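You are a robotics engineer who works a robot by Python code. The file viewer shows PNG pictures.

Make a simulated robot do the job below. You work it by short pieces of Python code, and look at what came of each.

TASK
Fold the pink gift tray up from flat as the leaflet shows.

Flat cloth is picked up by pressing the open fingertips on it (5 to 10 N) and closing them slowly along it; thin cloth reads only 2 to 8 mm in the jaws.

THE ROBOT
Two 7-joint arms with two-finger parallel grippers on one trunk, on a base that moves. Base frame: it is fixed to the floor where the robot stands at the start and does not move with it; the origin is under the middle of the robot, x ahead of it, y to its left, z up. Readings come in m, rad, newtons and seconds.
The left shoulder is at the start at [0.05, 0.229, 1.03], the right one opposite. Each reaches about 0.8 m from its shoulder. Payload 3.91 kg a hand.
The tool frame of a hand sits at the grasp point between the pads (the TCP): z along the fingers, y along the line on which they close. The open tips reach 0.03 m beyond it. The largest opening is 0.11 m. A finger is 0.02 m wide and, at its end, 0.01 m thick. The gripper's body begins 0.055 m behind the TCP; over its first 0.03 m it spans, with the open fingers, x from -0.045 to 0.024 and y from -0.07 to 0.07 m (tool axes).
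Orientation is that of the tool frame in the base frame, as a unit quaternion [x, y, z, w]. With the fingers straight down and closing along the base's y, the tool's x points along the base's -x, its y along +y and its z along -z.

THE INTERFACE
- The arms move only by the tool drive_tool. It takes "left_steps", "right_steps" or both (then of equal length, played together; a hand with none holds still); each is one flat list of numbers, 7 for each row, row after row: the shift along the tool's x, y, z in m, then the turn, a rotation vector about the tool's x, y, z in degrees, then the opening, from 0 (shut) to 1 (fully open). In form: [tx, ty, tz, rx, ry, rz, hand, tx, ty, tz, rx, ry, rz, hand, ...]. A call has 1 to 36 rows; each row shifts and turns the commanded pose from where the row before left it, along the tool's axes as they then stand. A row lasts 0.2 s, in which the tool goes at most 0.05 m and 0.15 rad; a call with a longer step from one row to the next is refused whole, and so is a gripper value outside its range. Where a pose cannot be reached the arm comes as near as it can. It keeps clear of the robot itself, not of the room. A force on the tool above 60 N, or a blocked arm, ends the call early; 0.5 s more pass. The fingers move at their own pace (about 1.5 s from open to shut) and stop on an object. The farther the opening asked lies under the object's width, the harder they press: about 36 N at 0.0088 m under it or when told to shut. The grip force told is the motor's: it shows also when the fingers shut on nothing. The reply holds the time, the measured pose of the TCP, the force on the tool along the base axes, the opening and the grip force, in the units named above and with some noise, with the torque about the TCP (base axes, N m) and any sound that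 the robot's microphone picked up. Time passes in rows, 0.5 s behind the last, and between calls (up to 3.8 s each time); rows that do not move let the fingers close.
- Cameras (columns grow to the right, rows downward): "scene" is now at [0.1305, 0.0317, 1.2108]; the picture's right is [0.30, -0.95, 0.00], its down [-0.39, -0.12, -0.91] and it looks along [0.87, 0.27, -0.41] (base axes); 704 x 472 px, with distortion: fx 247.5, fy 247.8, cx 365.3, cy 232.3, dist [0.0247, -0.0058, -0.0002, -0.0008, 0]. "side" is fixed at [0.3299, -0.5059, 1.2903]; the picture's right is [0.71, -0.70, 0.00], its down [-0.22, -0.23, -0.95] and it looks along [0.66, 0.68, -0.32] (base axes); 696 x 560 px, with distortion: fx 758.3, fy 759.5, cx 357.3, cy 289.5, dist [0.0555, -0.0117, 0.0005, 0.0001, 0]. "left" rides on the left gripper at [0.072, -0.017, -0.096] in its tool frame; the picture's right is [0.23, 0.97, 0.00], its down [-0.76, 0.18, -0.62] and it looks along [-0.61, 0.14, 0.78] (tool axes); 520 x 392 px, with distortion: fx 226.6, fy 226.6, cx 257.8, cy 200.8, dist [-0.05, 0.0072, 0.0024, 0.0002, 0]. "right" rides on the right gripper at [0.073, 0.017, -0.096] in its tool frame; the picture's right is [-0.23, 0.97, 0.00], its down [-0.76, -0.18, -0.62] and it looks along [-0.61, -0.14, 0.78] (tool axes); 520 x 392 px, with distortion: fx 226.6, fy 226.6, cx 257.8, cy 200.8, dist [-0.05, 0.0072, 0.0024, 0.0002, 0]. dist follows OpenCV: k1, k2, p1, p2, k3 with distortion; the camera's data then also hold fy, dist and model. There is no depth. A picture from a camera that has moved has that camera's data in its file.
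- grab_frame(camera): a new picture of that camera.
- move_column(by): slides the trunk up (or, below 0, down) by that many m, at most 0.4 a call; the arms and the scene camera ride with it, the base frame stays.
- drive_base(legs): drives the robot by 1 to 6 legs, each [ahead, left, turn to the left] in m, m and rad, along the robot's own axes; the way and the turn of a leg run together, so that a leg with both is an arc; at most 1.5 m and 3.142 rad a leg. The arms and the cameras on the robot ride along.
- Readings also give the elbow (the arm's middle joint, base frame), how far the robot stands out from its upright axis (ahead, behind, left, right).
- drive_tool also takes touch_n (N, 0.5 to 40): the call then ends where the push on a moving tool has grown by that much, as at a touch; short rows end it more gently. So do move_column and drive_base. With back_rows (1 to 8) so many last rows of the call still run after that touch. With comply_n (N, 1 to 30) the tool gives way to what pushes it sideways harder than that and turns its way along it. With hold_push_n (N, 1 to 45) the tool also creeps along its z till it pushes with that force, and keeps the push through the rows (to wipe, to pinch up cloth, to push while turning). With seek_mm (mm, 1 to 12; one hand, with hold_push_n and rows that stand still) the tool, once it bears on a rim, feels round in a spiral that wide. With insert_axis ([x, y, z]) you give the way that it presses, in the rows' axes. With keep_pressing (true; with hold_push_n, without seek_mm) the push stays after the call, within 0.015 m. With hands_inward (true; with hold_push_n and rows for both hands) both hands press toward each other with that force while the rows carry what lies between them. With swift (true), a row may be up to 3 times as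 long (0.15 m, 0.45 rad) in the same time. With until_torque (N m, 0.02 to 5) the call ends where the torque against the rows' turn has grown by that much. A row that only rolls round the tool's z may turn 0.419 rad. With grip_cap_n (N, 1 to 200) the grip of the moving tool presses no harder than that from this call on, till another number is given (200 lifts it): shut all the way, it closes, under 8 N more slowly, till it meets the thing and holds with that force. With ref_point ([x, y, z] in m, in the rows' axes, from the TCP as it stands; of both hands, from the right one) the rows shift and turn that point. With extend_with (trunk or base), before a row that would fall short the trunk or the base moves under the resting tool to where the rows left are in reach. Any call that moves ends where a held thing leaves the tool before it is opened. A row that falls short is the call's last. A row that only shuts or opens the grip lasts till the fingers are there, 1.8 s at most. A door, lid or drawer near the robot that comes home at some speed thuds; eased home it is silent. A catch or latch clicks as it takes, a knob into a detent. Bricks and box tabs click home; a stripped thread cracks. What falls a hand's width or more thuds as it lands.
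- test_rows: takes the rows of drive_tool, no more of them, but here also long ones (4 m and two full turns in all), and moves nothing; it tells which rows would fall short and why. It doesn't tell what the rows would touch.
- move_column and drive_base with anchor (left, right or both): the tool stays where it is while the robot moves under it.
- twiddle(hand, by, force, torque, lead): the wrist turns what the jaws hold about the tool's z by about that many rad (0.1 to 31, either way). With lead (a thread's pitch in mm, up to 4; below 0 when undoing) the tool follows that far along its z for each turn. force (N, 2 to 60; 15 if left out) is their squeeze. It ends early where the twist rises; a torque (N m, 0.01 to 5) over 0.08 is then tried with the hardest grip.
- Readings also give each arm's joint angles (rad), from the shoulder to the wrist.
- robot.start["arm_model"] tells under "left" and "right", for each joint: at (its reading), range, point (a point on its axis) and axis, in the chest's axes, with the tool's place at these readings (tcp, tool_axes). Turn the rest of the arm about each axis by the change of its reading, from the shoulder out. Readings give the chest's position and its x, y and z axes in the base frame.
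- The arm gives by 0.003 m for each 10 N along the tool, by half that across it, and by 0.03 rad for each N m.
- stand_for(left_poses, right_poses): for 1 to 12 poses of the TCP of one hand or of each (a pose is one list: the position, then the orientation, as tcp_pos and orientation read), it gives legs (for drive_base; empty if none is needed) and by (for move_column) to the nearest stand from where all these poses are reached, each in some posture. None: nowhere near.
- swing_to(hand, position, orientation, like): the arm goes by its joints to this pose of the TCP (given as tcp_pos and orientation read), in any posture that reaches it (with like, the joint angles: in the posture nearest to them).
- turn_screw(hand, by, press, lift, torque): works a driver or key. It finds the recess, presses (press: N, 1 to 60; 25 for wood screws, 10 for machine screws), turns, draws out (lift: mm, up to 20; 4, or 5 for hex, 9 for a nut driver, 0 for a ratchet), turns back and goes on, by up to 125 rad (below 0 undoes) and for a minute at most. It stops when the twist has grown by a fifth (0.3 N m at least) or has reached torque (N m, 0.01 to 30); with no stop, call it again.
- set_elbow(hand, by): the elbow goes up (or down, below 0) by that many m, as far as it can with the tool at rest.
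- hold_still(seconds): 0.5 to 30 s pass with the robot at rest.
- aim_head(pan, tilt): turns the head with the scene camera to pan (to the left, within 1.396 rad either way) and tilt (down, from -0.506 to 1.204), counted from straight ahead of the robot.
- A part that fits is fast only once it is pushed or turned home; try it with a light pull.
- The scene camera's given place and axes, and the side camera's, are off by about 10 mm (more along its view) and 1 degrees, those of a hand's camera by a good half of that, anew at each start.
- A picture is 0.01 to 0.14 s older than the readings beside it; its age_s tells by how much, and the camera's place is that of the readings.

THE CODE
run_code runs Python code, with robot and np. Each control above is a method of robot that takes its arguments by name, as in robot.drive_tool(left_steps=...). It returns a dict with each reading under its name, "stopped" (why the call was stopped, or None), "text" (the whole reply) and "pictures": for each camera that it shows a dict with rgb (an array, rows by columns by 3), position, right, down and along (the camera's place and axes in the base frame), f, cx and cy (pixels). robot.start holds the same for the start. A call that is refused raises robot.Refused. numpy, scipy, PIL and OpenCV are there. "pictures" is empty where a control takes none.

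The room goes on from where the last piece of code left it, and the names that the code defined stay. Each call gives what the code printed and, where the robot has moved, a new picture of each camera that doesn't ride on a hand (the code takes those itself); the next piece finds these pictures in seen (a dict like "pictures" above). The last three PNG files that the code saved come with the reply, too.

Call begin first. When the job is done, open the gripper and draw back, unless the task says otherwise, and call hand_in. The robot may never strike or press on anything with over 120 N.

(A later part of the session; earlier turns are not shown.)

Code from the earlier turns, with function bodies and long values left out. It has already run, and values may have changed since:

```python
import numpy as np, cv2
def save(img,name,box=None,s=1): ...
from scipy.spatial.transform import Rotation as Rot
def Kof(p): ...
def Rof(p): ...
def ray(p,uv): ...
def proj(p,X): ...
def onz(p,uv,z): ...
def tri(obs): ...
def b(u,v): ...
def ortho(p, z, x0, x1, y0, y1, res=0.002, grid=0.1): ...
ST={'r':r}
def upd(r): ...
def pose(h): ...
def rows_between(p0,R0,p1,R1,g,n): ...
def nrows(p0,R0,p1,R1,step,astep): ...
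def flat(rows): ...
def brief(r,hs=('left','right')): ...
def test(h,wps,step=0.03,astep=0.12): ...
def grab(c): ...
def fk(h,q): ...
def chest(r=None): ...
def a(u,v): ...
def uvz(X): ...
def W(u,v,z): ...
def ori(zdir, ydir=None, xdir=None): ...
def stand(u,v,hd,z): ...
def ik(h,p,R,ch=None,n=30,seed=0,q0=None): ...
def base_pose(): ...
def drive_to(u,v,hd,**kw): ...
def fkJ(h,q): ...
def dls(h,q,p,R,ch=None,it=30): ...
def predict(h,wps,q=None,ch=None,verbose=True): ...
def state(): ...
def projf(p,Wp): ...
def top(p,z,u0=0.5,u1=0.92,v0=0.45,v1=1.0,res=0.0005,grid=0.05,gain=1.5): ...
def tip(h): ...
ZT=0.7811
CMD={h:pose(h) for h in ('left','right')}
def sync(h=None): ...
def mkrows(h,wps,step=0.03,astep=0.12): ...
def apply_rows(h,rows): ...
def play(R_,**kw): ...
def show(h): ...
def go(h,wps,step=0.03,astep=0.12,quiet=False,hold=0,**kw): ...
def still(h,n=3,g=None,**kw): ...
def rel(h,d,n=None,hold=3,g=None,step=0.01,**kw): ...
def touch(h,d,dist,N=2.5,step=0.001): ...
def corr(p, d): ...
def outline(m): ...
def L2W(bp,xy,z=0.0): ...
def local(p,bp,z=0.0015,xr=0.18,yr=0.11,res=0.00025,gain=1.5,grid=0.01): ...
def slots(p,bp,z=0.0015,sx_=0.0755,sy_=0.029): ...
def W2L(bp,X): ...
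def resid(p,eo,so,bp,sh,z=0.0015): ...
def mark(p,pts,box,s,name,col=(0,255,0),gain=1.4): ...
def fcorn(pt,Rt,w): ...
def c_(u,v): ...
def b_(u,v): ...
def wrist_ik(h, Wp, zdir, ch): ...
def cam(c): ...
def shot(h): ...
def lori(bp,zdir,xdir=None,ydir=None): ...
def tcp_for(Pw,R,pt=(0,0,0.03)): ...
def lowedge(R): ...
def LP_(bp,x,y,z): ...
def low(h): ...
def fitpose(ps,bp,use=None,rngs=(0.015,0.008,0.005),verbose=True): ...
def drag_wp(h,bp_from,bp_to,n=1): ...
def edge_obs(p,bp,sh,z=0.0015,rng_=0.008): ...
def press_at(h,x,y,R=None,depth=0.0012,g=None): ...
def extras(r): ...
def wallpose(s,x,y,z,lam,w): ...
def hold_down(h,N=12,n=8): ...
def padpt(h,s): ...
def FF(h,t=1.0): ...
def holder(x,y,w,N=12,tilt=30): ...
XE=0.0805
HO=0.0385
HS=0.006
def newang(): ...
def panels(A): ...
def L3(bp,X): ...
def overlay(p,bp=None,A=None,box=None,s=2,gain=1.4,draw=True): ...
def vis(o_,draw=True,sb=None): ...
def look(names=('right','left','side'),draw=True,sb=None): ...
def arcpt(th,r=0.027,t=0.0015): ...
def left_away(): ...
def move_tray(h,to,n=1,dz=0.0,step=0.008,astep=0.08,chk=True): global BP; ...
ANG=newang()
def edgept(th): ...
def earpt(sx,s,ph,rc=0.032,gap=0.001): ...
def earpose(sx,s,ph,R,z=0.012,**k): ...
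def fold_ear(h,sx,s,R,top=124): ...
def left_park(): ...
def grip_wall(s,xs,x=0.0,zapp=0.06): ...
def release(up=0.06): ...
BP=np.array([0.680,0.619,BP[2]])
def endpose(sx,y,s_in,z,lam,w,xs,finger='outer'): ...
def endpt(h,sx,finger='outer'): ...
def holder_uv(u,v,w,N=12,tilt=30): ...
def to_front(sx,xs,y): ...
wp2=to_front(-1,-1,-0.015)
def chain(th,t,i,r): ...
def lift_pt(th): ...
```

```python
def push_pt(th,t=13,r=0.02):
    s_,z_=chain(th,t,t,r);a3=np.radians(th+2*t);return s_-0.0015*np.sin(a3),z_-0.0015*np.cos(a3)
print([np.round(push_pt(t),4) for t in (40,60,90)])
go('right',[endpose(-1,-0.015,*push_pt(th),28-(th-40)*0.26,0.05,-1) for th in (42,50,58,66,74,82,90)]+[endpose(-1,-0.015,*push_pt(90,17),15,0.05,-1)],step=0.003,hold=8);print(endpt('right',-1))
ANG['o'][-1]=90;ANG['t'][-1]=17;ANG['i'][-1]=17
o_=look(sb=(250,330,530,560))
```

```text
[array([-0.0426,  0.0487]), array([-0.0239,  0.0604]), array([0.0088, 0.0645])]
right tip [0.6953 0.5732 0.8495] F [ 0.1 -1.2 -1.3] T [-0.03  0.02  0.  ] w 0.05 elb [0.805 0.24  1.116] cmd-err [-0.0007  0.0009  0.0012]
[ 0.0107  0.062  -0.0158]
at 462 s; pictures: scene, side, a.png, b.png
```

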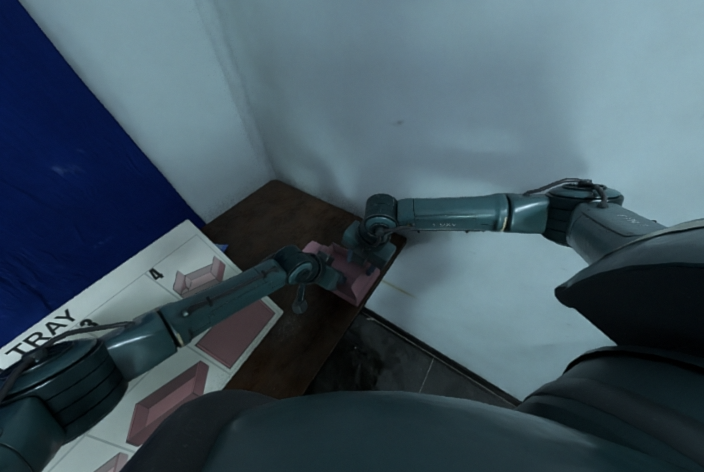

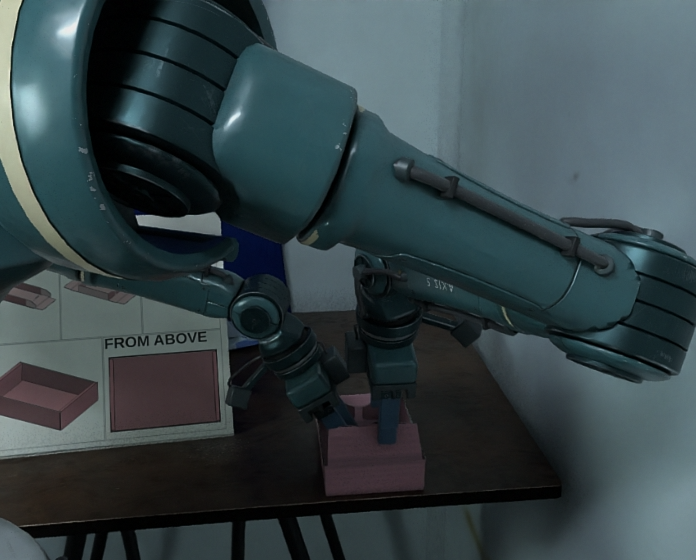

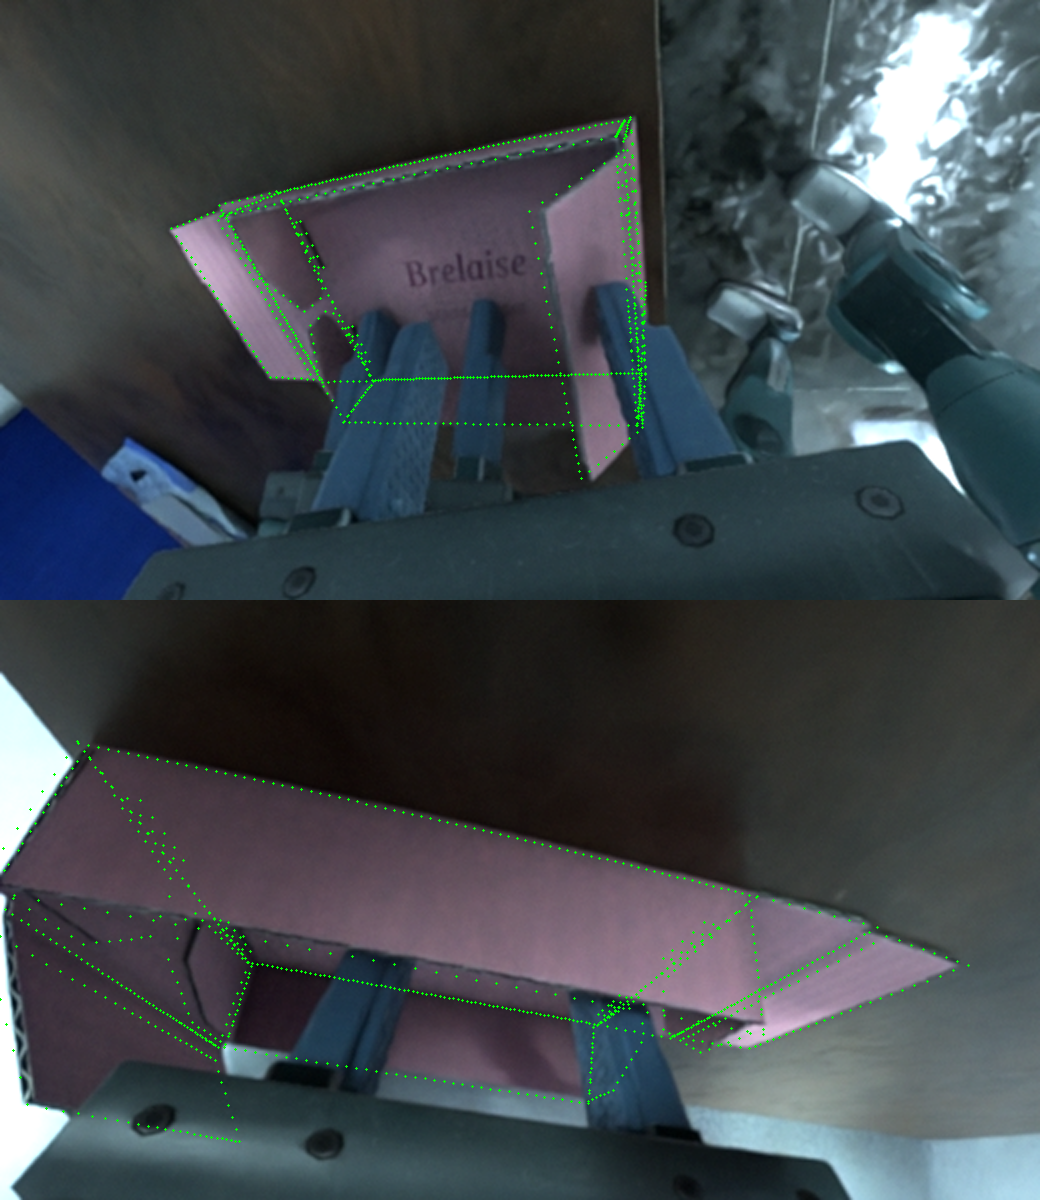

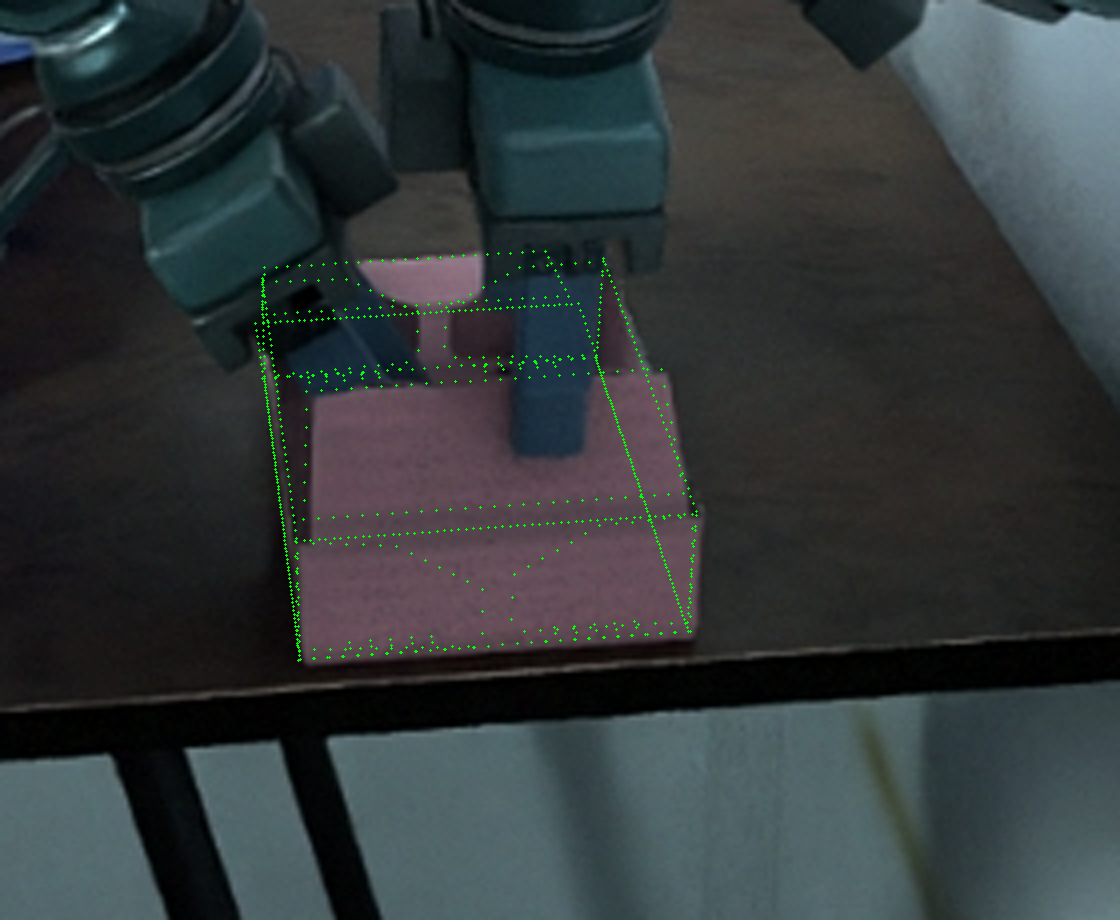

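```python
go('right',[endpose(-1,-0.015,*push_pt(th,t),15,0.05,-1) for th,t in ((85,10),(72,5),(58,0))]+[endpose(-1,-0.015,-0.05,0.06,15,0.05,-1),endpose(-1,-0.015,-0.05,0.10,10,0.05,-1)],step=0.006,hold=2)
ANG['o'][-1]=58;ANG['t'][-1]=0;ANG['i'][-1]=0
o_=look(sb=(250,330,530,560))
```

```text
right tip [0.6933 0.5132 0.8871] F [ 0.5 -0.9 -0.4] T [0. 0. 0.] w 0.0498 elb [0.815 0.204 1.135] cmd-err [ 0.0008 -0.0002 -0.0016]
at 467 s; pictures: scene, side, a.png, b.png
```

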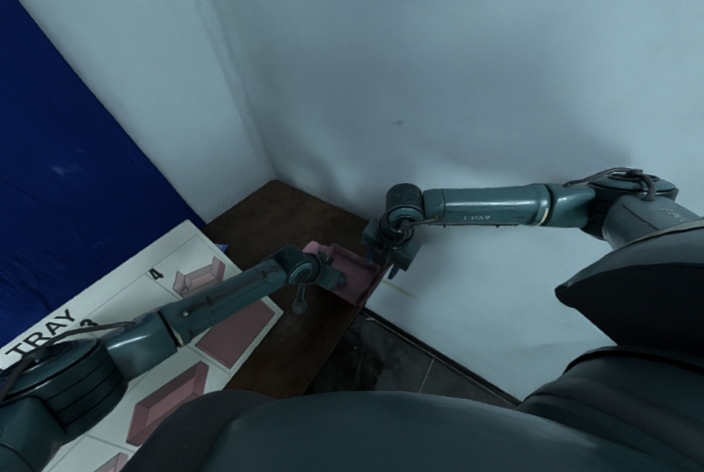

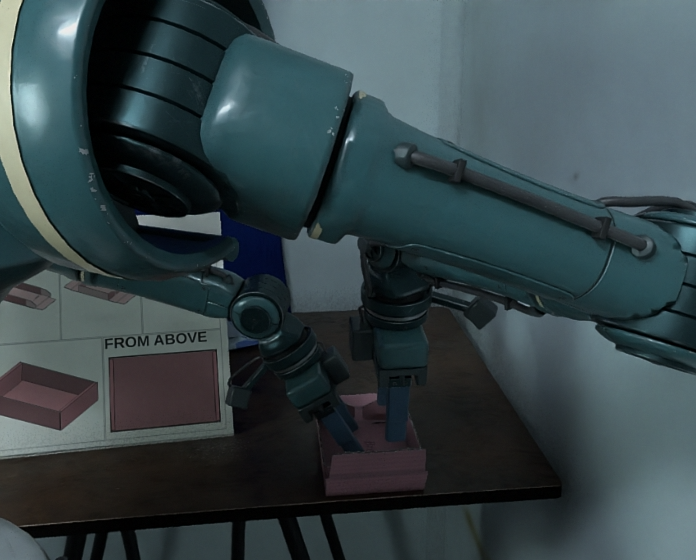

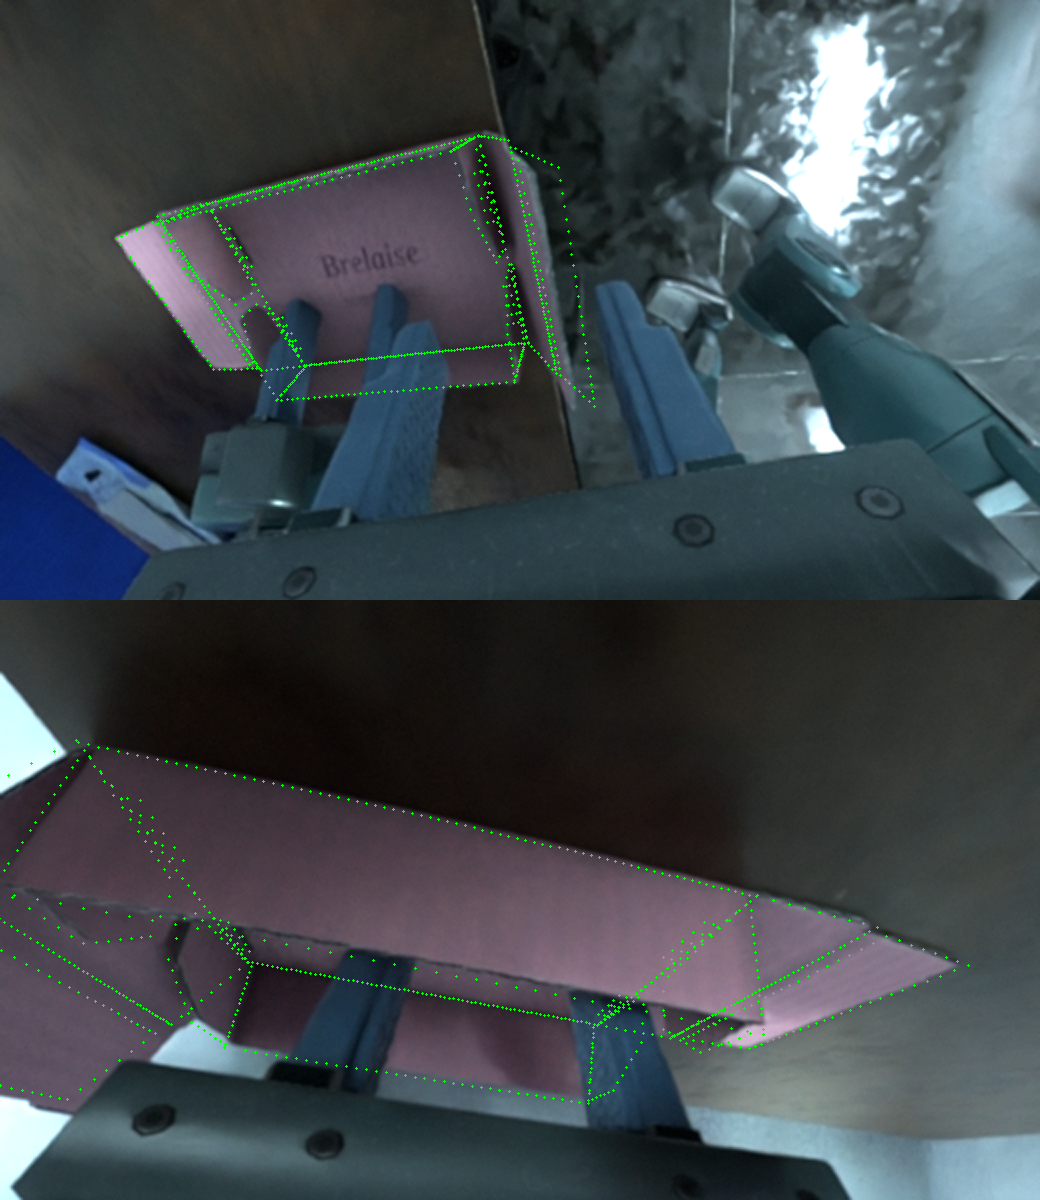

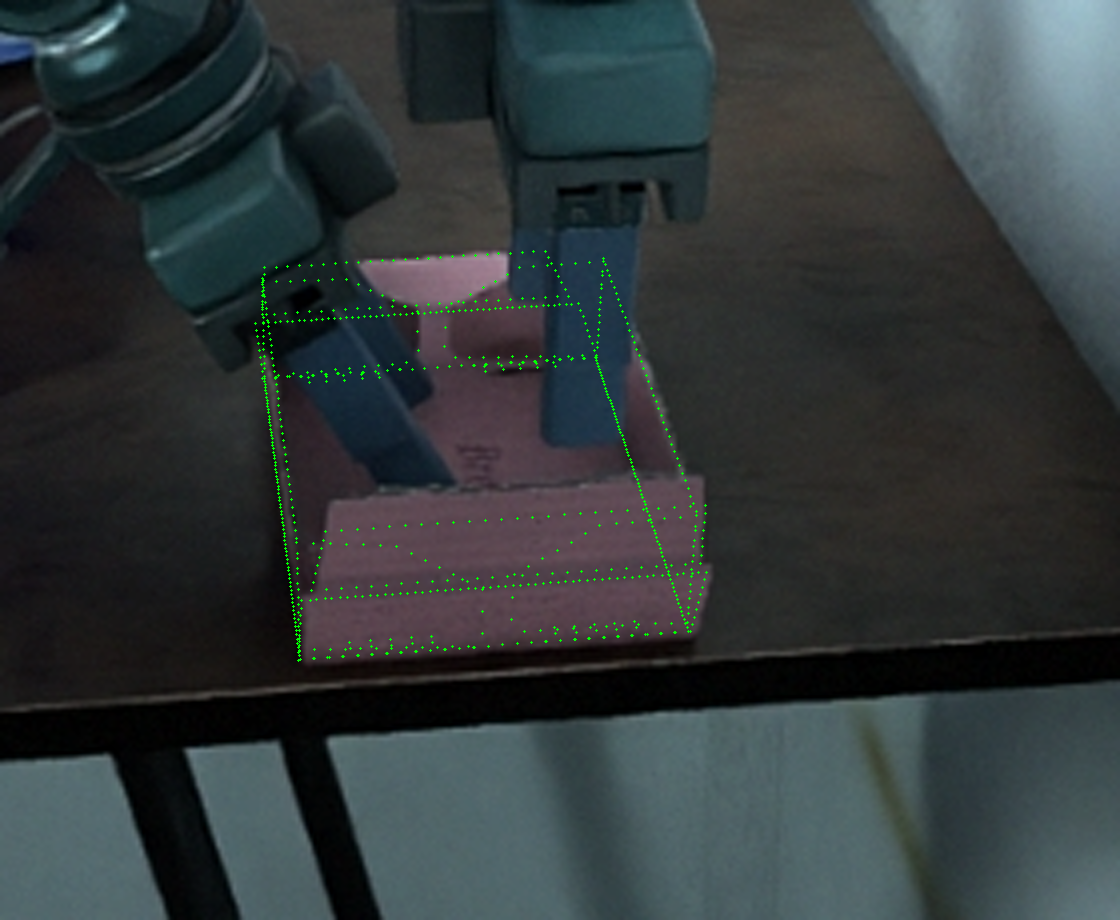

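```python
ANG['o'][-1]=60;ANG['t'][-1]=5;ANG['i'][-1]=5
def left_out():
    sync('left');rel('left',(-0.002,0,0.012),hold=1,quiet=True);sync('left')
    rel('left',(-0.01,0,0.07),hold=0,quiet=True,step=0.02);left_park()
left_out()
go('right',[(W(0.73,0.59,0.91),ori((0,0,-1),xdir=(1,1,0)),0.25)],hold=0)
grip_wall(-1,1)
move_tray('right',(0.705,0.63,np.radians(95)),dz=0.0007)
move_tray('right',(0.705,0.625,np.radians(180)),n=8)
rel('right',(0,0,-0.0005),hold=1,quiet=True);release()
go('right',[(W(0.705,0.62,0.90),ori((0,0,-1),xdir=(0,1,0)),0.25),(W(0.705,0.58,0.90),ori((0,0,-1),xdir=(1,0,0)),0.25)],hold=0)
o_=look()
```

```text
left tip [0.4802 0.5839 0.9928] F [ 0.1 -0.4  0.2] T [-0.03 -0.01  0.  ] w 0.0499 elb [0.171 0.751 1.174] cmd-err [-0.0016  0.0011 -0.0015]
right tip [0.7306 0.5904 0.8805] F [-0.  -0.3 -1.1] T [-0.01  0.03  0.02] w 0.0272 elb [0.801 0.301 1.138] cmd-err [-0.0006 -0.0005 -0.0005]
right q [ 1.12  0.58 -1.46  1.36 -1.91  1.36  0.24] elbow [0.785 0.33  1.132] wrist [0.737 0.619 1.061] max u 0.798 err 0.0000
right tip [0.7376 0.6188 0.7949] F [-0.8 -0.1  0.8] T [-0.   -0.01  0.  ] w 0.0272 elb [0.773 0.337 1.108] cmd-err [-0.0004 -0.0005 -0.0008]
right tip [0.7376 0.619  0.7951] F [-0.5  0.7  0.4] T [ 0.01  0.06 -0.03] w 0.0015 elb [0.773 0.337 1.108] cmd-err [-0.0004 -0.0007 -0.001 ]
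grip 14.6
right q [ 1.07  0.47 -1.47  1.09 -1.91  1.25 -0.01] elbow [0.765 0.351 1.115] wrist [0.762 0.635 1.015] max u 0.765 err 0.0000
right tip [0.761  0.6345 0.7947] F [ 0.8 -0.8  0.1] T [0.02 0.01 0.  ] w 0.001 elb [0.764 0.353 1.117] cmd-err [0.0011 0.0002 0.0001]
right q [ 1.14  0.28 -1.58  0.95 -1.85  1.23 -1.41] elbow [0.73  0.402 1.121] wrist [0.705 0.682 1.015] max u 0.762 err 0.0002
right tip [0.7042 0.6829 0.7952] F [ 0.3  0.5 -0.7] T [-0.03 -0.02 -0.02] w 0.001 elb [0.73  0.402 1.121] cmd-err [ 0.0009 -0.0007 -0.0004]
right tip [0.7048 0.6819 0.8529] F [0.4 0.3 0.5] T [ 0.    0.03 -0.01] w 0.0273 elb [0.752 0.4   1.149] cmd-err [0.0003 0.0003 0.0014]
right tip [0.7045 0.5813 0.8694] F [-0.5  0.4 -1. ] T [-0.    0.02  0.01] w 0.0273 elb [0.794 0.295 1.121] cmd-err [ 0.0006 -0.0014  0.0006]
at 496 s; pictures: scene, side, a.png, b.png
```

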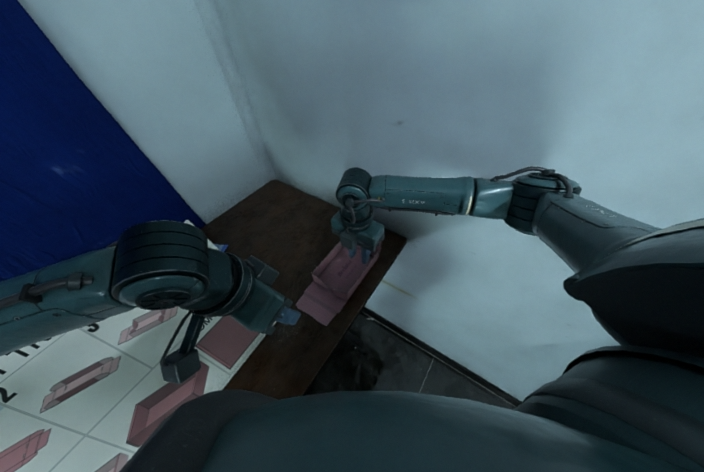

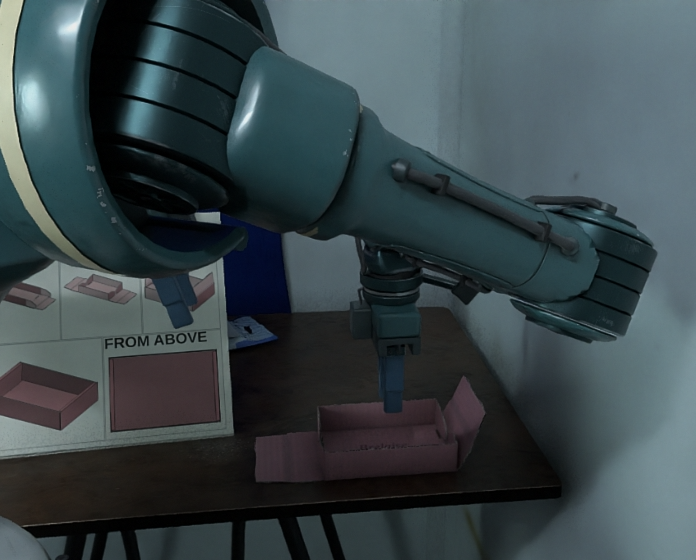

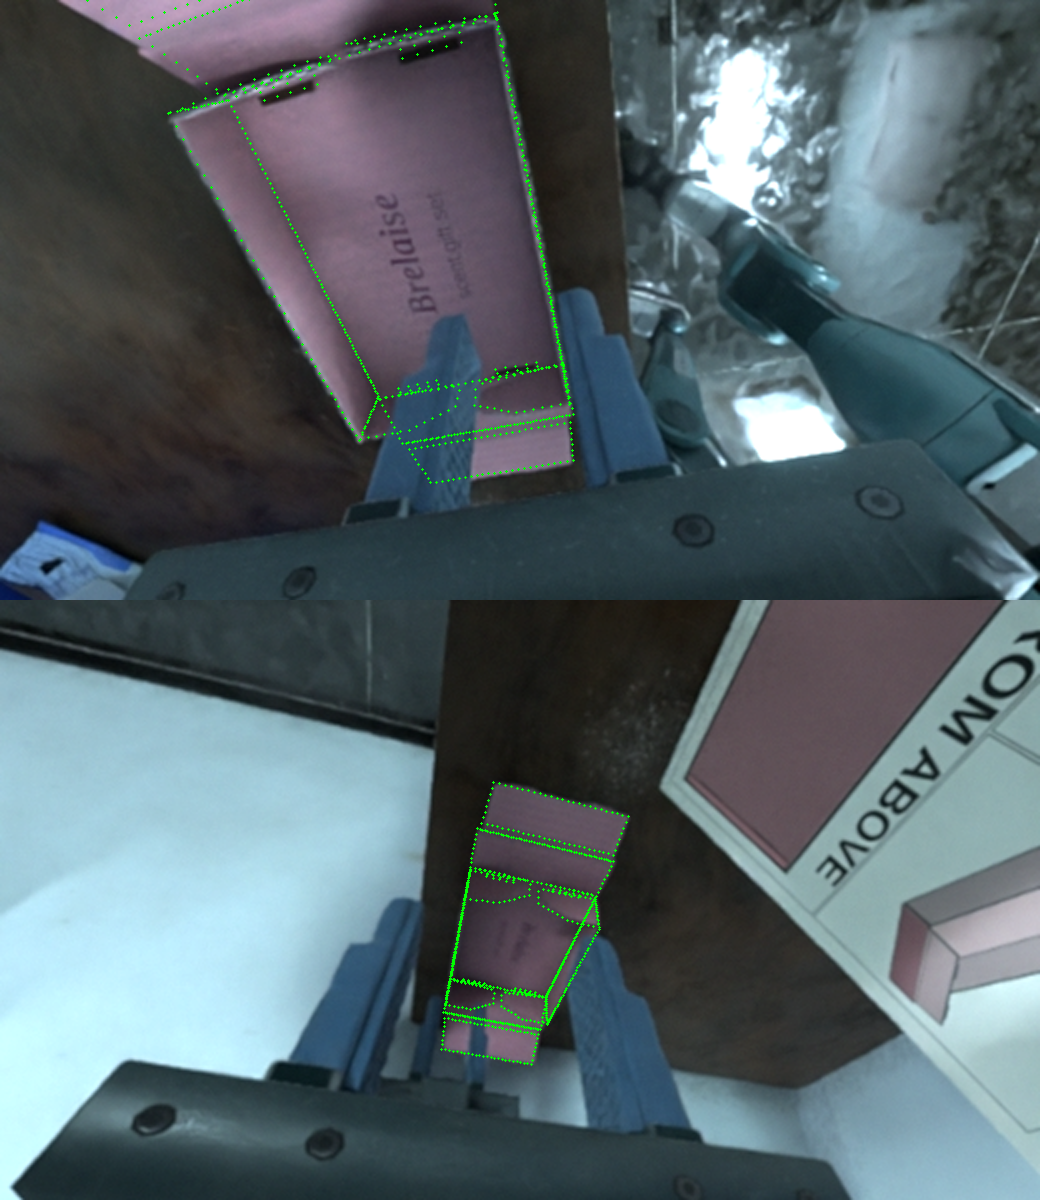

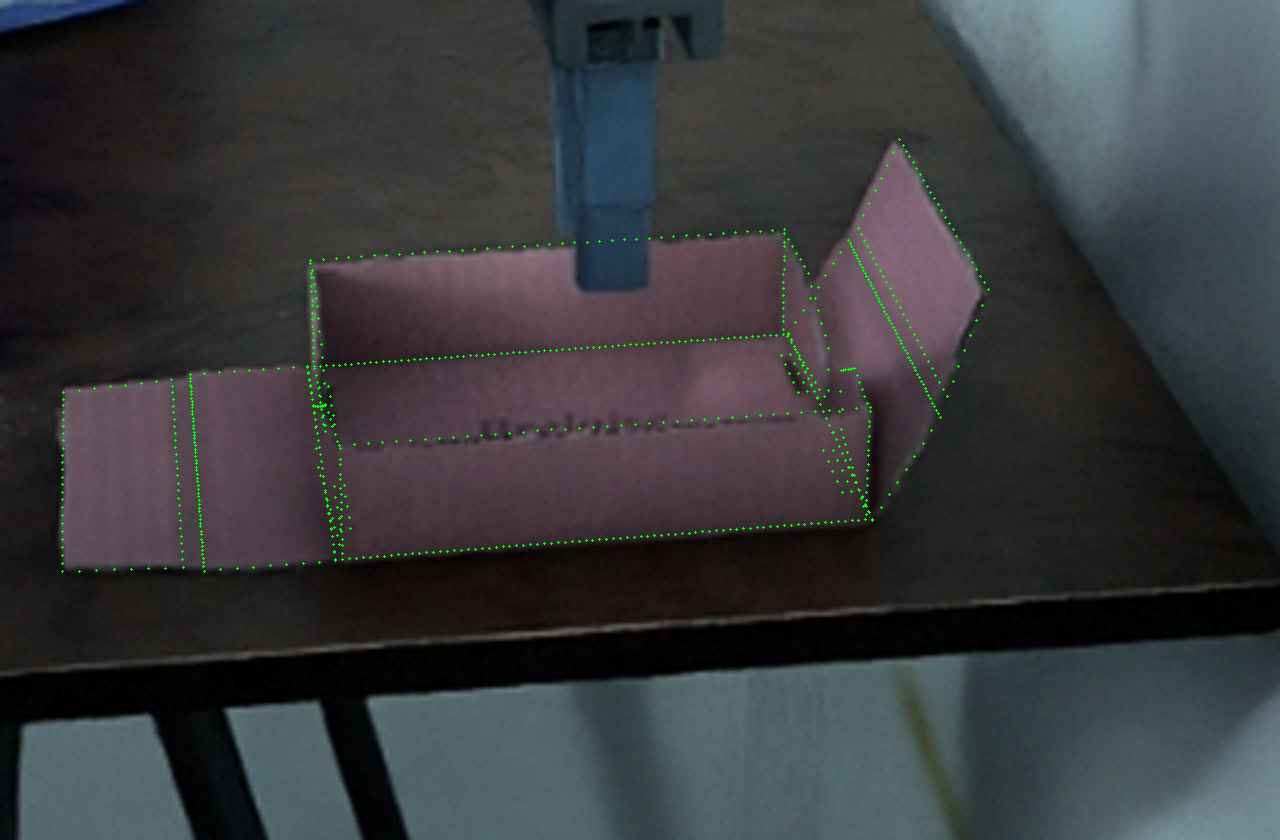

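```python
grip_wall(1,-1)
move_tray('right',(0.70,0.625,np.radians(195)),dz=0.0007,n=2)
move_tray('right',(0.69,0.625,np.radians(269.5)),n=7)
move_tray('right',(0.68,0.620,np.radians(269.5)),dz=-0.0005)
release(0.07)
def to_front(sx,xs,y):
    wp=[endpose(sx,y,-0.05,0.085,10,0.06,xs),endpose(sx,y,-0.092,0.03,28,0.06,xs)]
    wp2=[endpose(sx,y,-0.090,-0.006,28,0.06,xs),endpose(sx,y,-0.082,-0.018,28,0.06,xs),endpose(sx,y,-0.0745,-0.019,28,0.06,xs)]
    q,mu,me=predict('right',wp+wp2);test('right',wp+wp2);assert mu<0.83
    go('right',wp,hold=1);return wp2
wp2=to_front(1,1,0.015)
o_=look(sb=(250,330,530,560))
```

```text
right q [ 0.95  0.69 -1.32  1.64 -2.05  1.45  1.93] elbow [0.793 0.284 1.107] wrist [0.705 0.568 1.061] max u 0.793 err 0.0000
right tip [0.705  0.5674 0.7944] F [-0.3  0.5  0. ] T [0.02 0.   0.01] w 0.0273 elb [0.779 0.285 1.089] cmd-err [ 0.0001  0.0003 -0.0003]
right tip [0.7049 0.5673 0.7943] F [ 0.8 -0.6  0.2] T [ 0.02 -0.03  0.01] w 0.0014 elb [0.779 0.285 1.089] cmd-err [ 0.0002  0.0004 -0.0002]
grip 15.7
right q [ 0.92  0.65 -1.38  1.51 -2.07  1.33  1.61] elbow [0.785 0.289 1.096] wrist [0.715 0.57  1.015] max u 0.785 err 0.0002
right tip [0.7134 0.5701 0.7962] F [-0.   0.2  2.8] T [0.01 0.02 0.  ] w 0.0014 elb [0.784 0.287 1.096] cmd-err [ 0.0014 -0.0005 -0.0014]
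right q [ 1.07  0.51 -1.5   1.19 -1.92  1.25  0.16] elbow [0.772 0.342 1.116] wrist [0.747 0.624 1.015] max u 0.786 err 0.0002
right tip [0.7453 0.6244 0.7954] F [-1.2 -0.3  1.9] T [-0.04  0.01 -0.08] w 0.0014 elb [0.771 0.341 1.116] cmd-err [ 0.0019  0.     -0.0006]
right q [ 1.06  0.52 -1.49  1.24 -1.94  1.26  0.2 ] elbow [0.774 0.338 1.114] wrist [0.737 0.619 1.014] max u 0.774 err 0.0002
right tip [0.7357 0.6203 0.7951] F [-0.1 -1.1  2.4] T [0.17 0.01 0.02] w 0.0014 elb [0.772 0.336 1.113] cmd-err [ 0.0015 -0.0009 -0.0008]
right tip [0.7373 0.6198 0.8653] F [ 1.  -0.4  0.1] T [-0.   -0.03  0.03] w 0.0272 elb [0.789 0.33  1.146] cmd-err [-0.0001 -0.0004 -0.001 ]
right q [ 0.53  1.06 -1.34  1.96 -2.65  0.72  2.22] elbow [0.795 0.141 1.107] wrist [0.693 0.388 0.97 ] max u 0.813 err 0.0001
every row is in reach
right tip [0.694  0.4734 0.824 ] F [-0.1  0.4 -0.6] T [ 0.03 -0.01  0.  ] w 0.0602 elb [0.802 0.12  1.139] cmd-err [-0.0001  0.0004  0.0012]
at 514 s; pictures: scene, side, a.png, b.png
```

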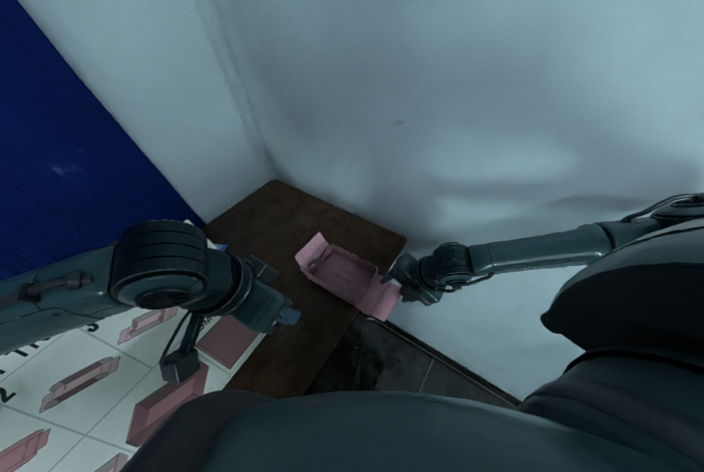

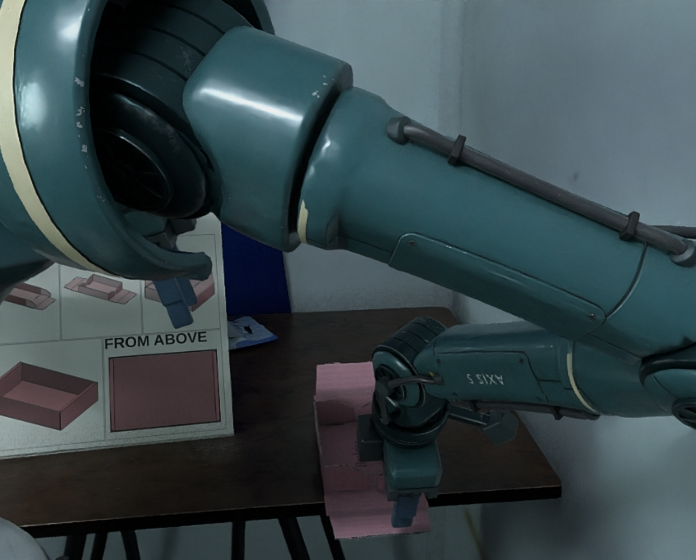

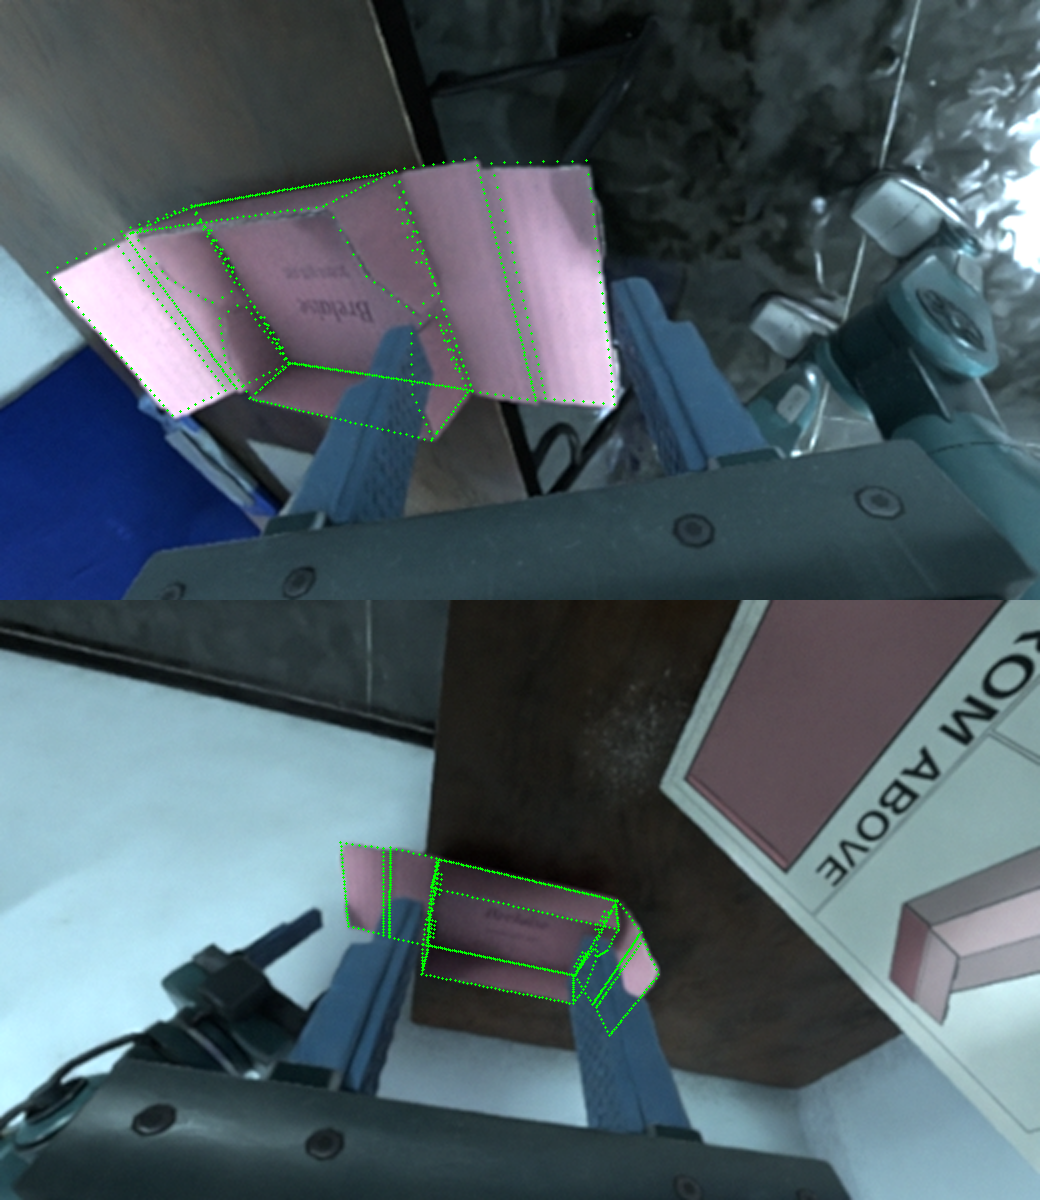

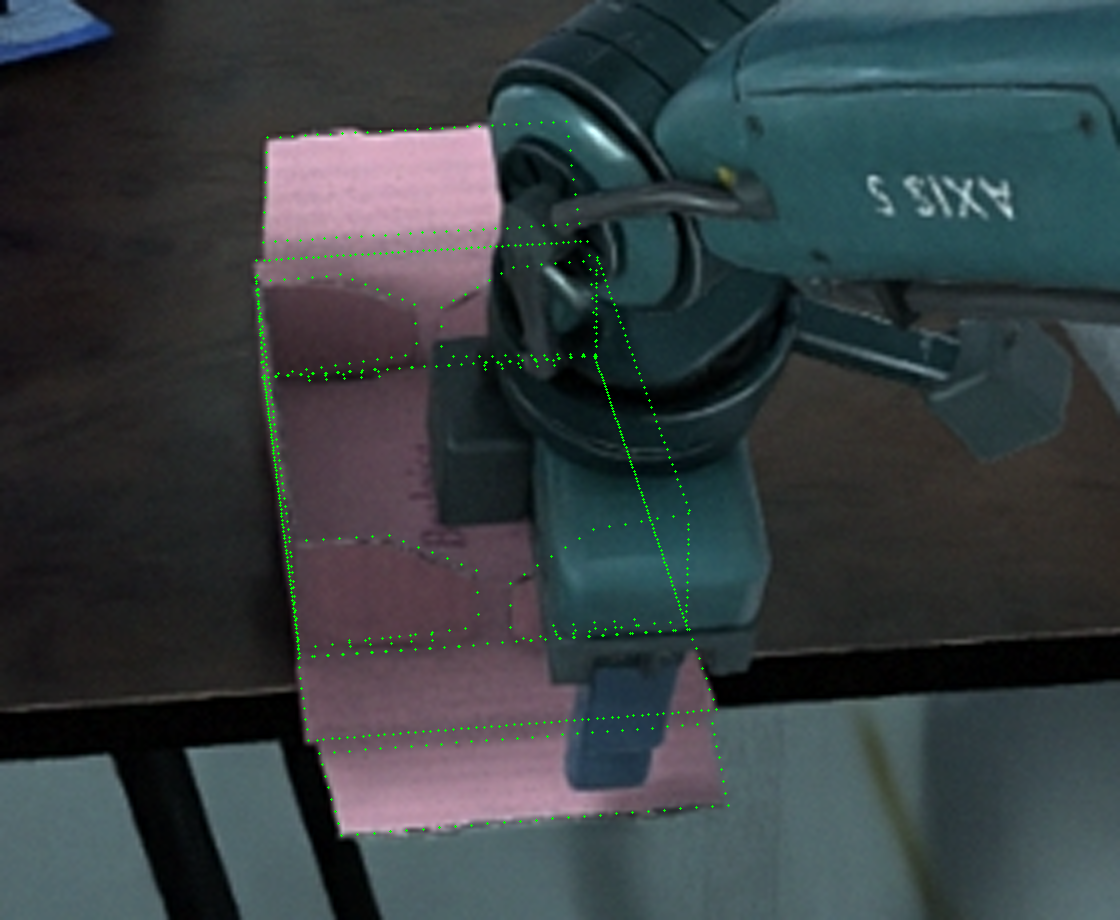

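```python
holder_uv(0.664,0.640,0.05)
go('right',wp2,step=0.006,hold=2);print(endpt('right',1))
go('right',[endpose(1,0.015,*lift_pt(th),28,0.06,1) for th in (0,5,10,15,20,25,30,35)],step=0.003,hold=2);print(endpt('right',1))
go('right',[endpose(1,0.015,*push_pt(th),28-(th-40)*0.26,0.06,1) for th in (42,50,58,66,74,82,90)]+[endpose(1,0.015,*push_pt(90,18),15,0.06,1)],step=0.003,hold=8);print(endpt('right',1))
ANG['o'][1]=90;ANG['t'][1]=16;ANG['i'][1]=16
o_=look(sb=(250,330,530,560))
```

```text
left q [ 1.04  0.1  -1.58  1.27  0.94 -0.86  0.28] elbow [0.274 0.685 1.092] wrist [0.563 0.64  1.022] max u 0.563 err 0.0000
  ! ["stopped in row 8 (left hand): the force on the tool changed by as much as was asked; the commanded pose now lies on the row's line, as far along as the tool got"]
left tip [0.6719 0.6381 0.7872] F [0.5 0.  0.2] T [-0.01  0.01  0.03] w 0.0499 elb [0.278 0.669 1.075] cmd-err [-0.     -0.0001 -0.0001]
left tip [0.6721 0.6384 0.7869] F [-4.5  0.2 11.4] T [-0.06  0.04  0.04] w 0.0499 elb [0.28  0.666 1.071] cmd-err [0. 0. 0.]
right tip [0.6938 0.4918 0.7758] F [-0.2  0.1 -0.2] T [0.   0.01 0.01] w 0.0602 elb [0.796 0.141 1.106] cmd-err [ 0.0003 -0.0006  0.0004]
[-0.0742 -0.0194  0.0149]
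right tip [0.6943 0.5223 0.838 ] F [-0.5 -1.8  0.2] T [-0.03  0.01 -0.03] w 0.0603 elb [0.807 0.16  1.125] cmd-err [ 0.0001 -0.0009  0.0028]
[-0.0438  0.0429  0.0152]
right tip [0.6942 0.5814 0.8497] F [-0.1 -0.6  0.6] T [-0.06  0.02 -0.03] w 0.0603 elb [0.8   0.246 1.112] cmd-err [ 0.0007 -0.0008  0.0019]
[0.0128 0.0609 0.0146]
at 540 s; pictures: scene, side, a.png, b.png
```

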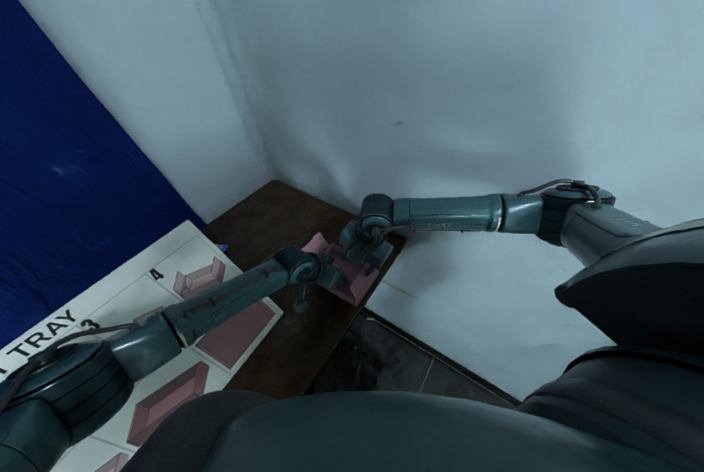

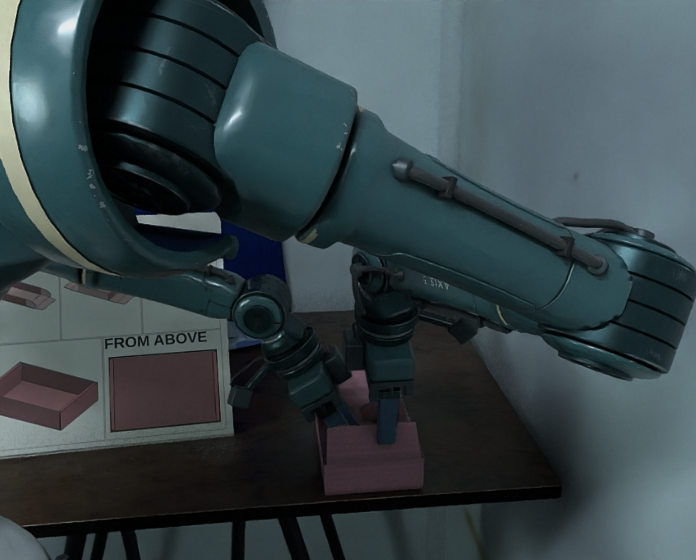

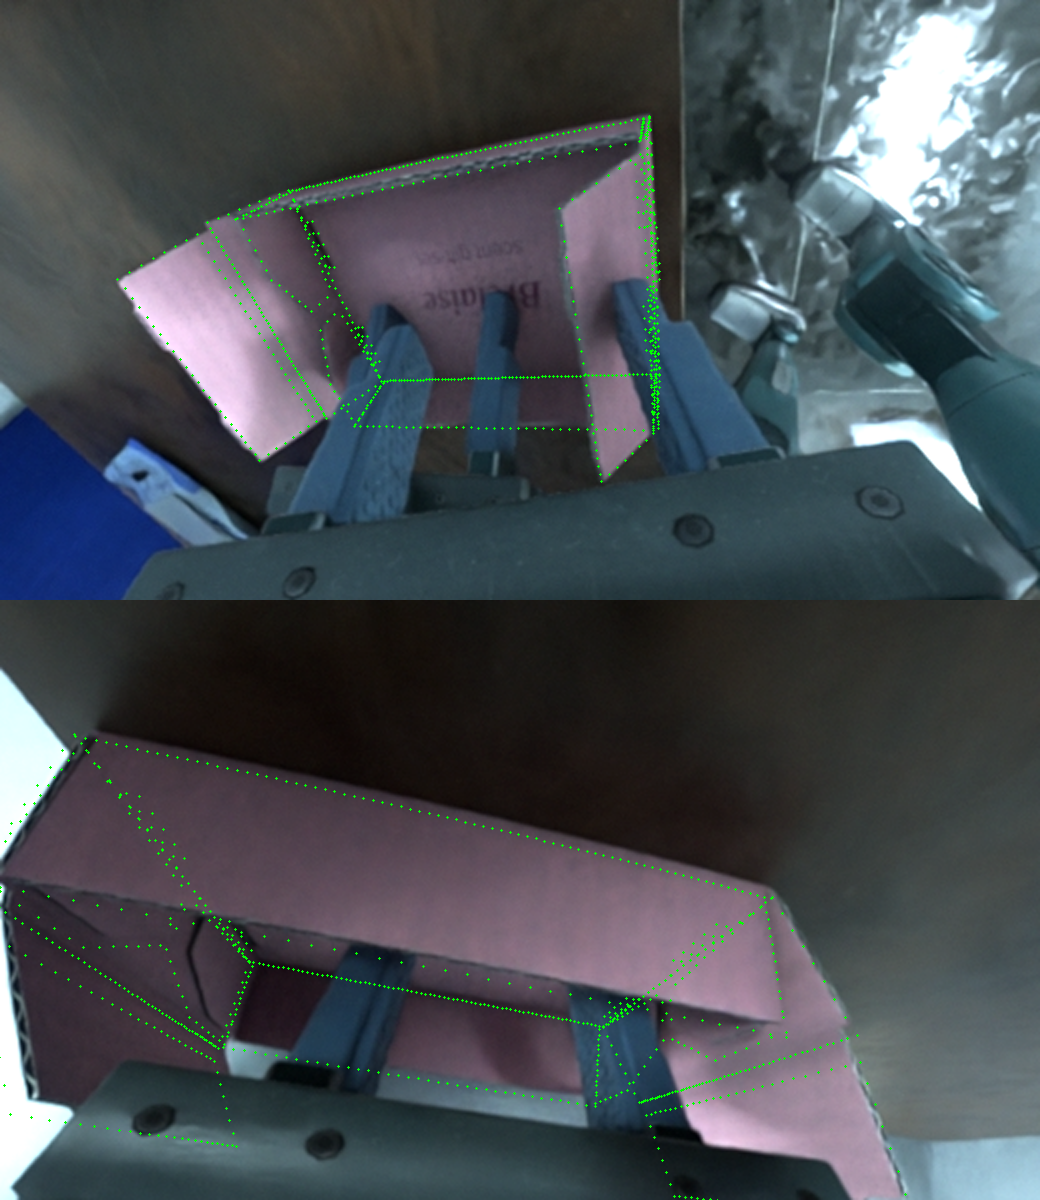

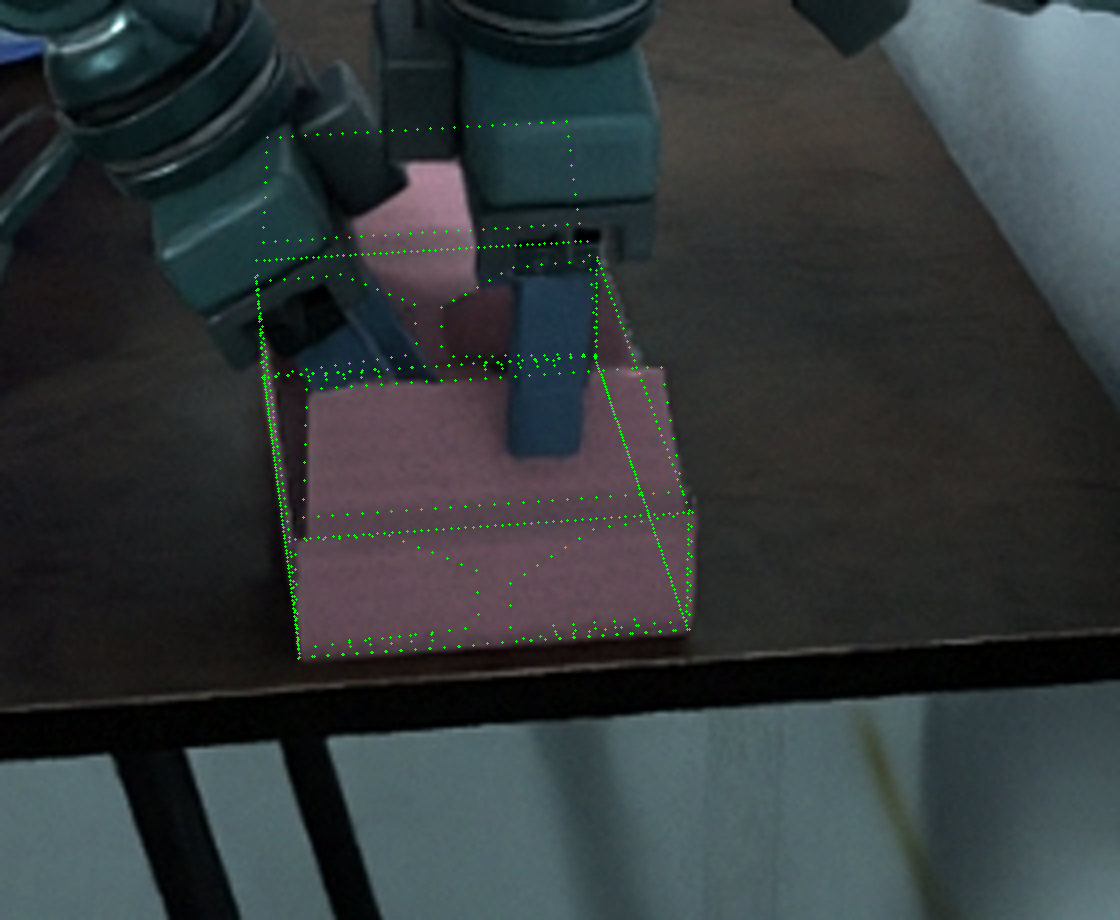

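```python
go('right',[endpose(1,0.015,*push_pt(th,t),15,0.06,1) for th,t in ((85,12),(72,8),(58,4))]+[endpose(1,0.015,-0.045,0.06,15,0.06,1)],step=0.006,hold=1)
ANG['o'][1]=60;ANG['t'][1]=6;ANG['i'][1]=6
sync('left');rel('left',(-0.002,0,0.012),hold=1,quiet=True);sync('left')
rel('left',(-0.01,0,0.085),hold=0,step=0.02)
Rf=ori((np.tan(np.radians(20)),0,-1),xdir=(-1,0,0))
def farpose(s_in,z): return (tcp_for(LP_(BP,-(XE-s_in)-0.01,0.0,z),Rf),Rf,0.0)
wpf=[(tcp_for(LP_(BP,-0.06,0,0.10),Rf),Rf,0.0),farpose(-0.042,0.10),farpose(-0.042,0.06)]
predict('left',wpf);test('left',wpf+[farpose(0.008,0.064)])
c0,Rc=chest();q=predict('left',wpf,verbose=False)[0];print(uvz(fkJ('left',q)[2]@Rc.T+c0))
```

```text
right tip [0.6937 0.5251 0.8467] F [ 0.1 -0.5  0.8] T [ 0.03 -0.02  0.  ] w 0.0602 elb [0.807 0.196 1.122] cmd-err [ 0.0006 -0.0018  0.0021]
left tip [0.6598 0.6394 0.876 ] F [-0.1  0.2 -0.4] T [ 0.   -0.04 -0.01] w 0.0499 elb [0.26  0.702 1.104] cmd-err [-0.0006 -0.0018  0.0003]
left q [ 1.15 -0.09 -1.45  0.66  1.29 -1.   -0.28] elbow [0.329 0.665 1.126] wrist [0.606 0.753 1.048] max u 0.606 err 0.0001
every row is in reach
[[0.1933 0.4183 1.2494]
 [0.1389 0.4529 1.2494]
 [0.191  0.52   1.2115]
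 [0.3289 0.6654 1.1259]
 [0.4134 0.7052 1.096 ]
 [0.6059 0.7525 1.0478]
 [0.6247 0.7524 0.9962]]
at 545 s; pictures: scene, side
```

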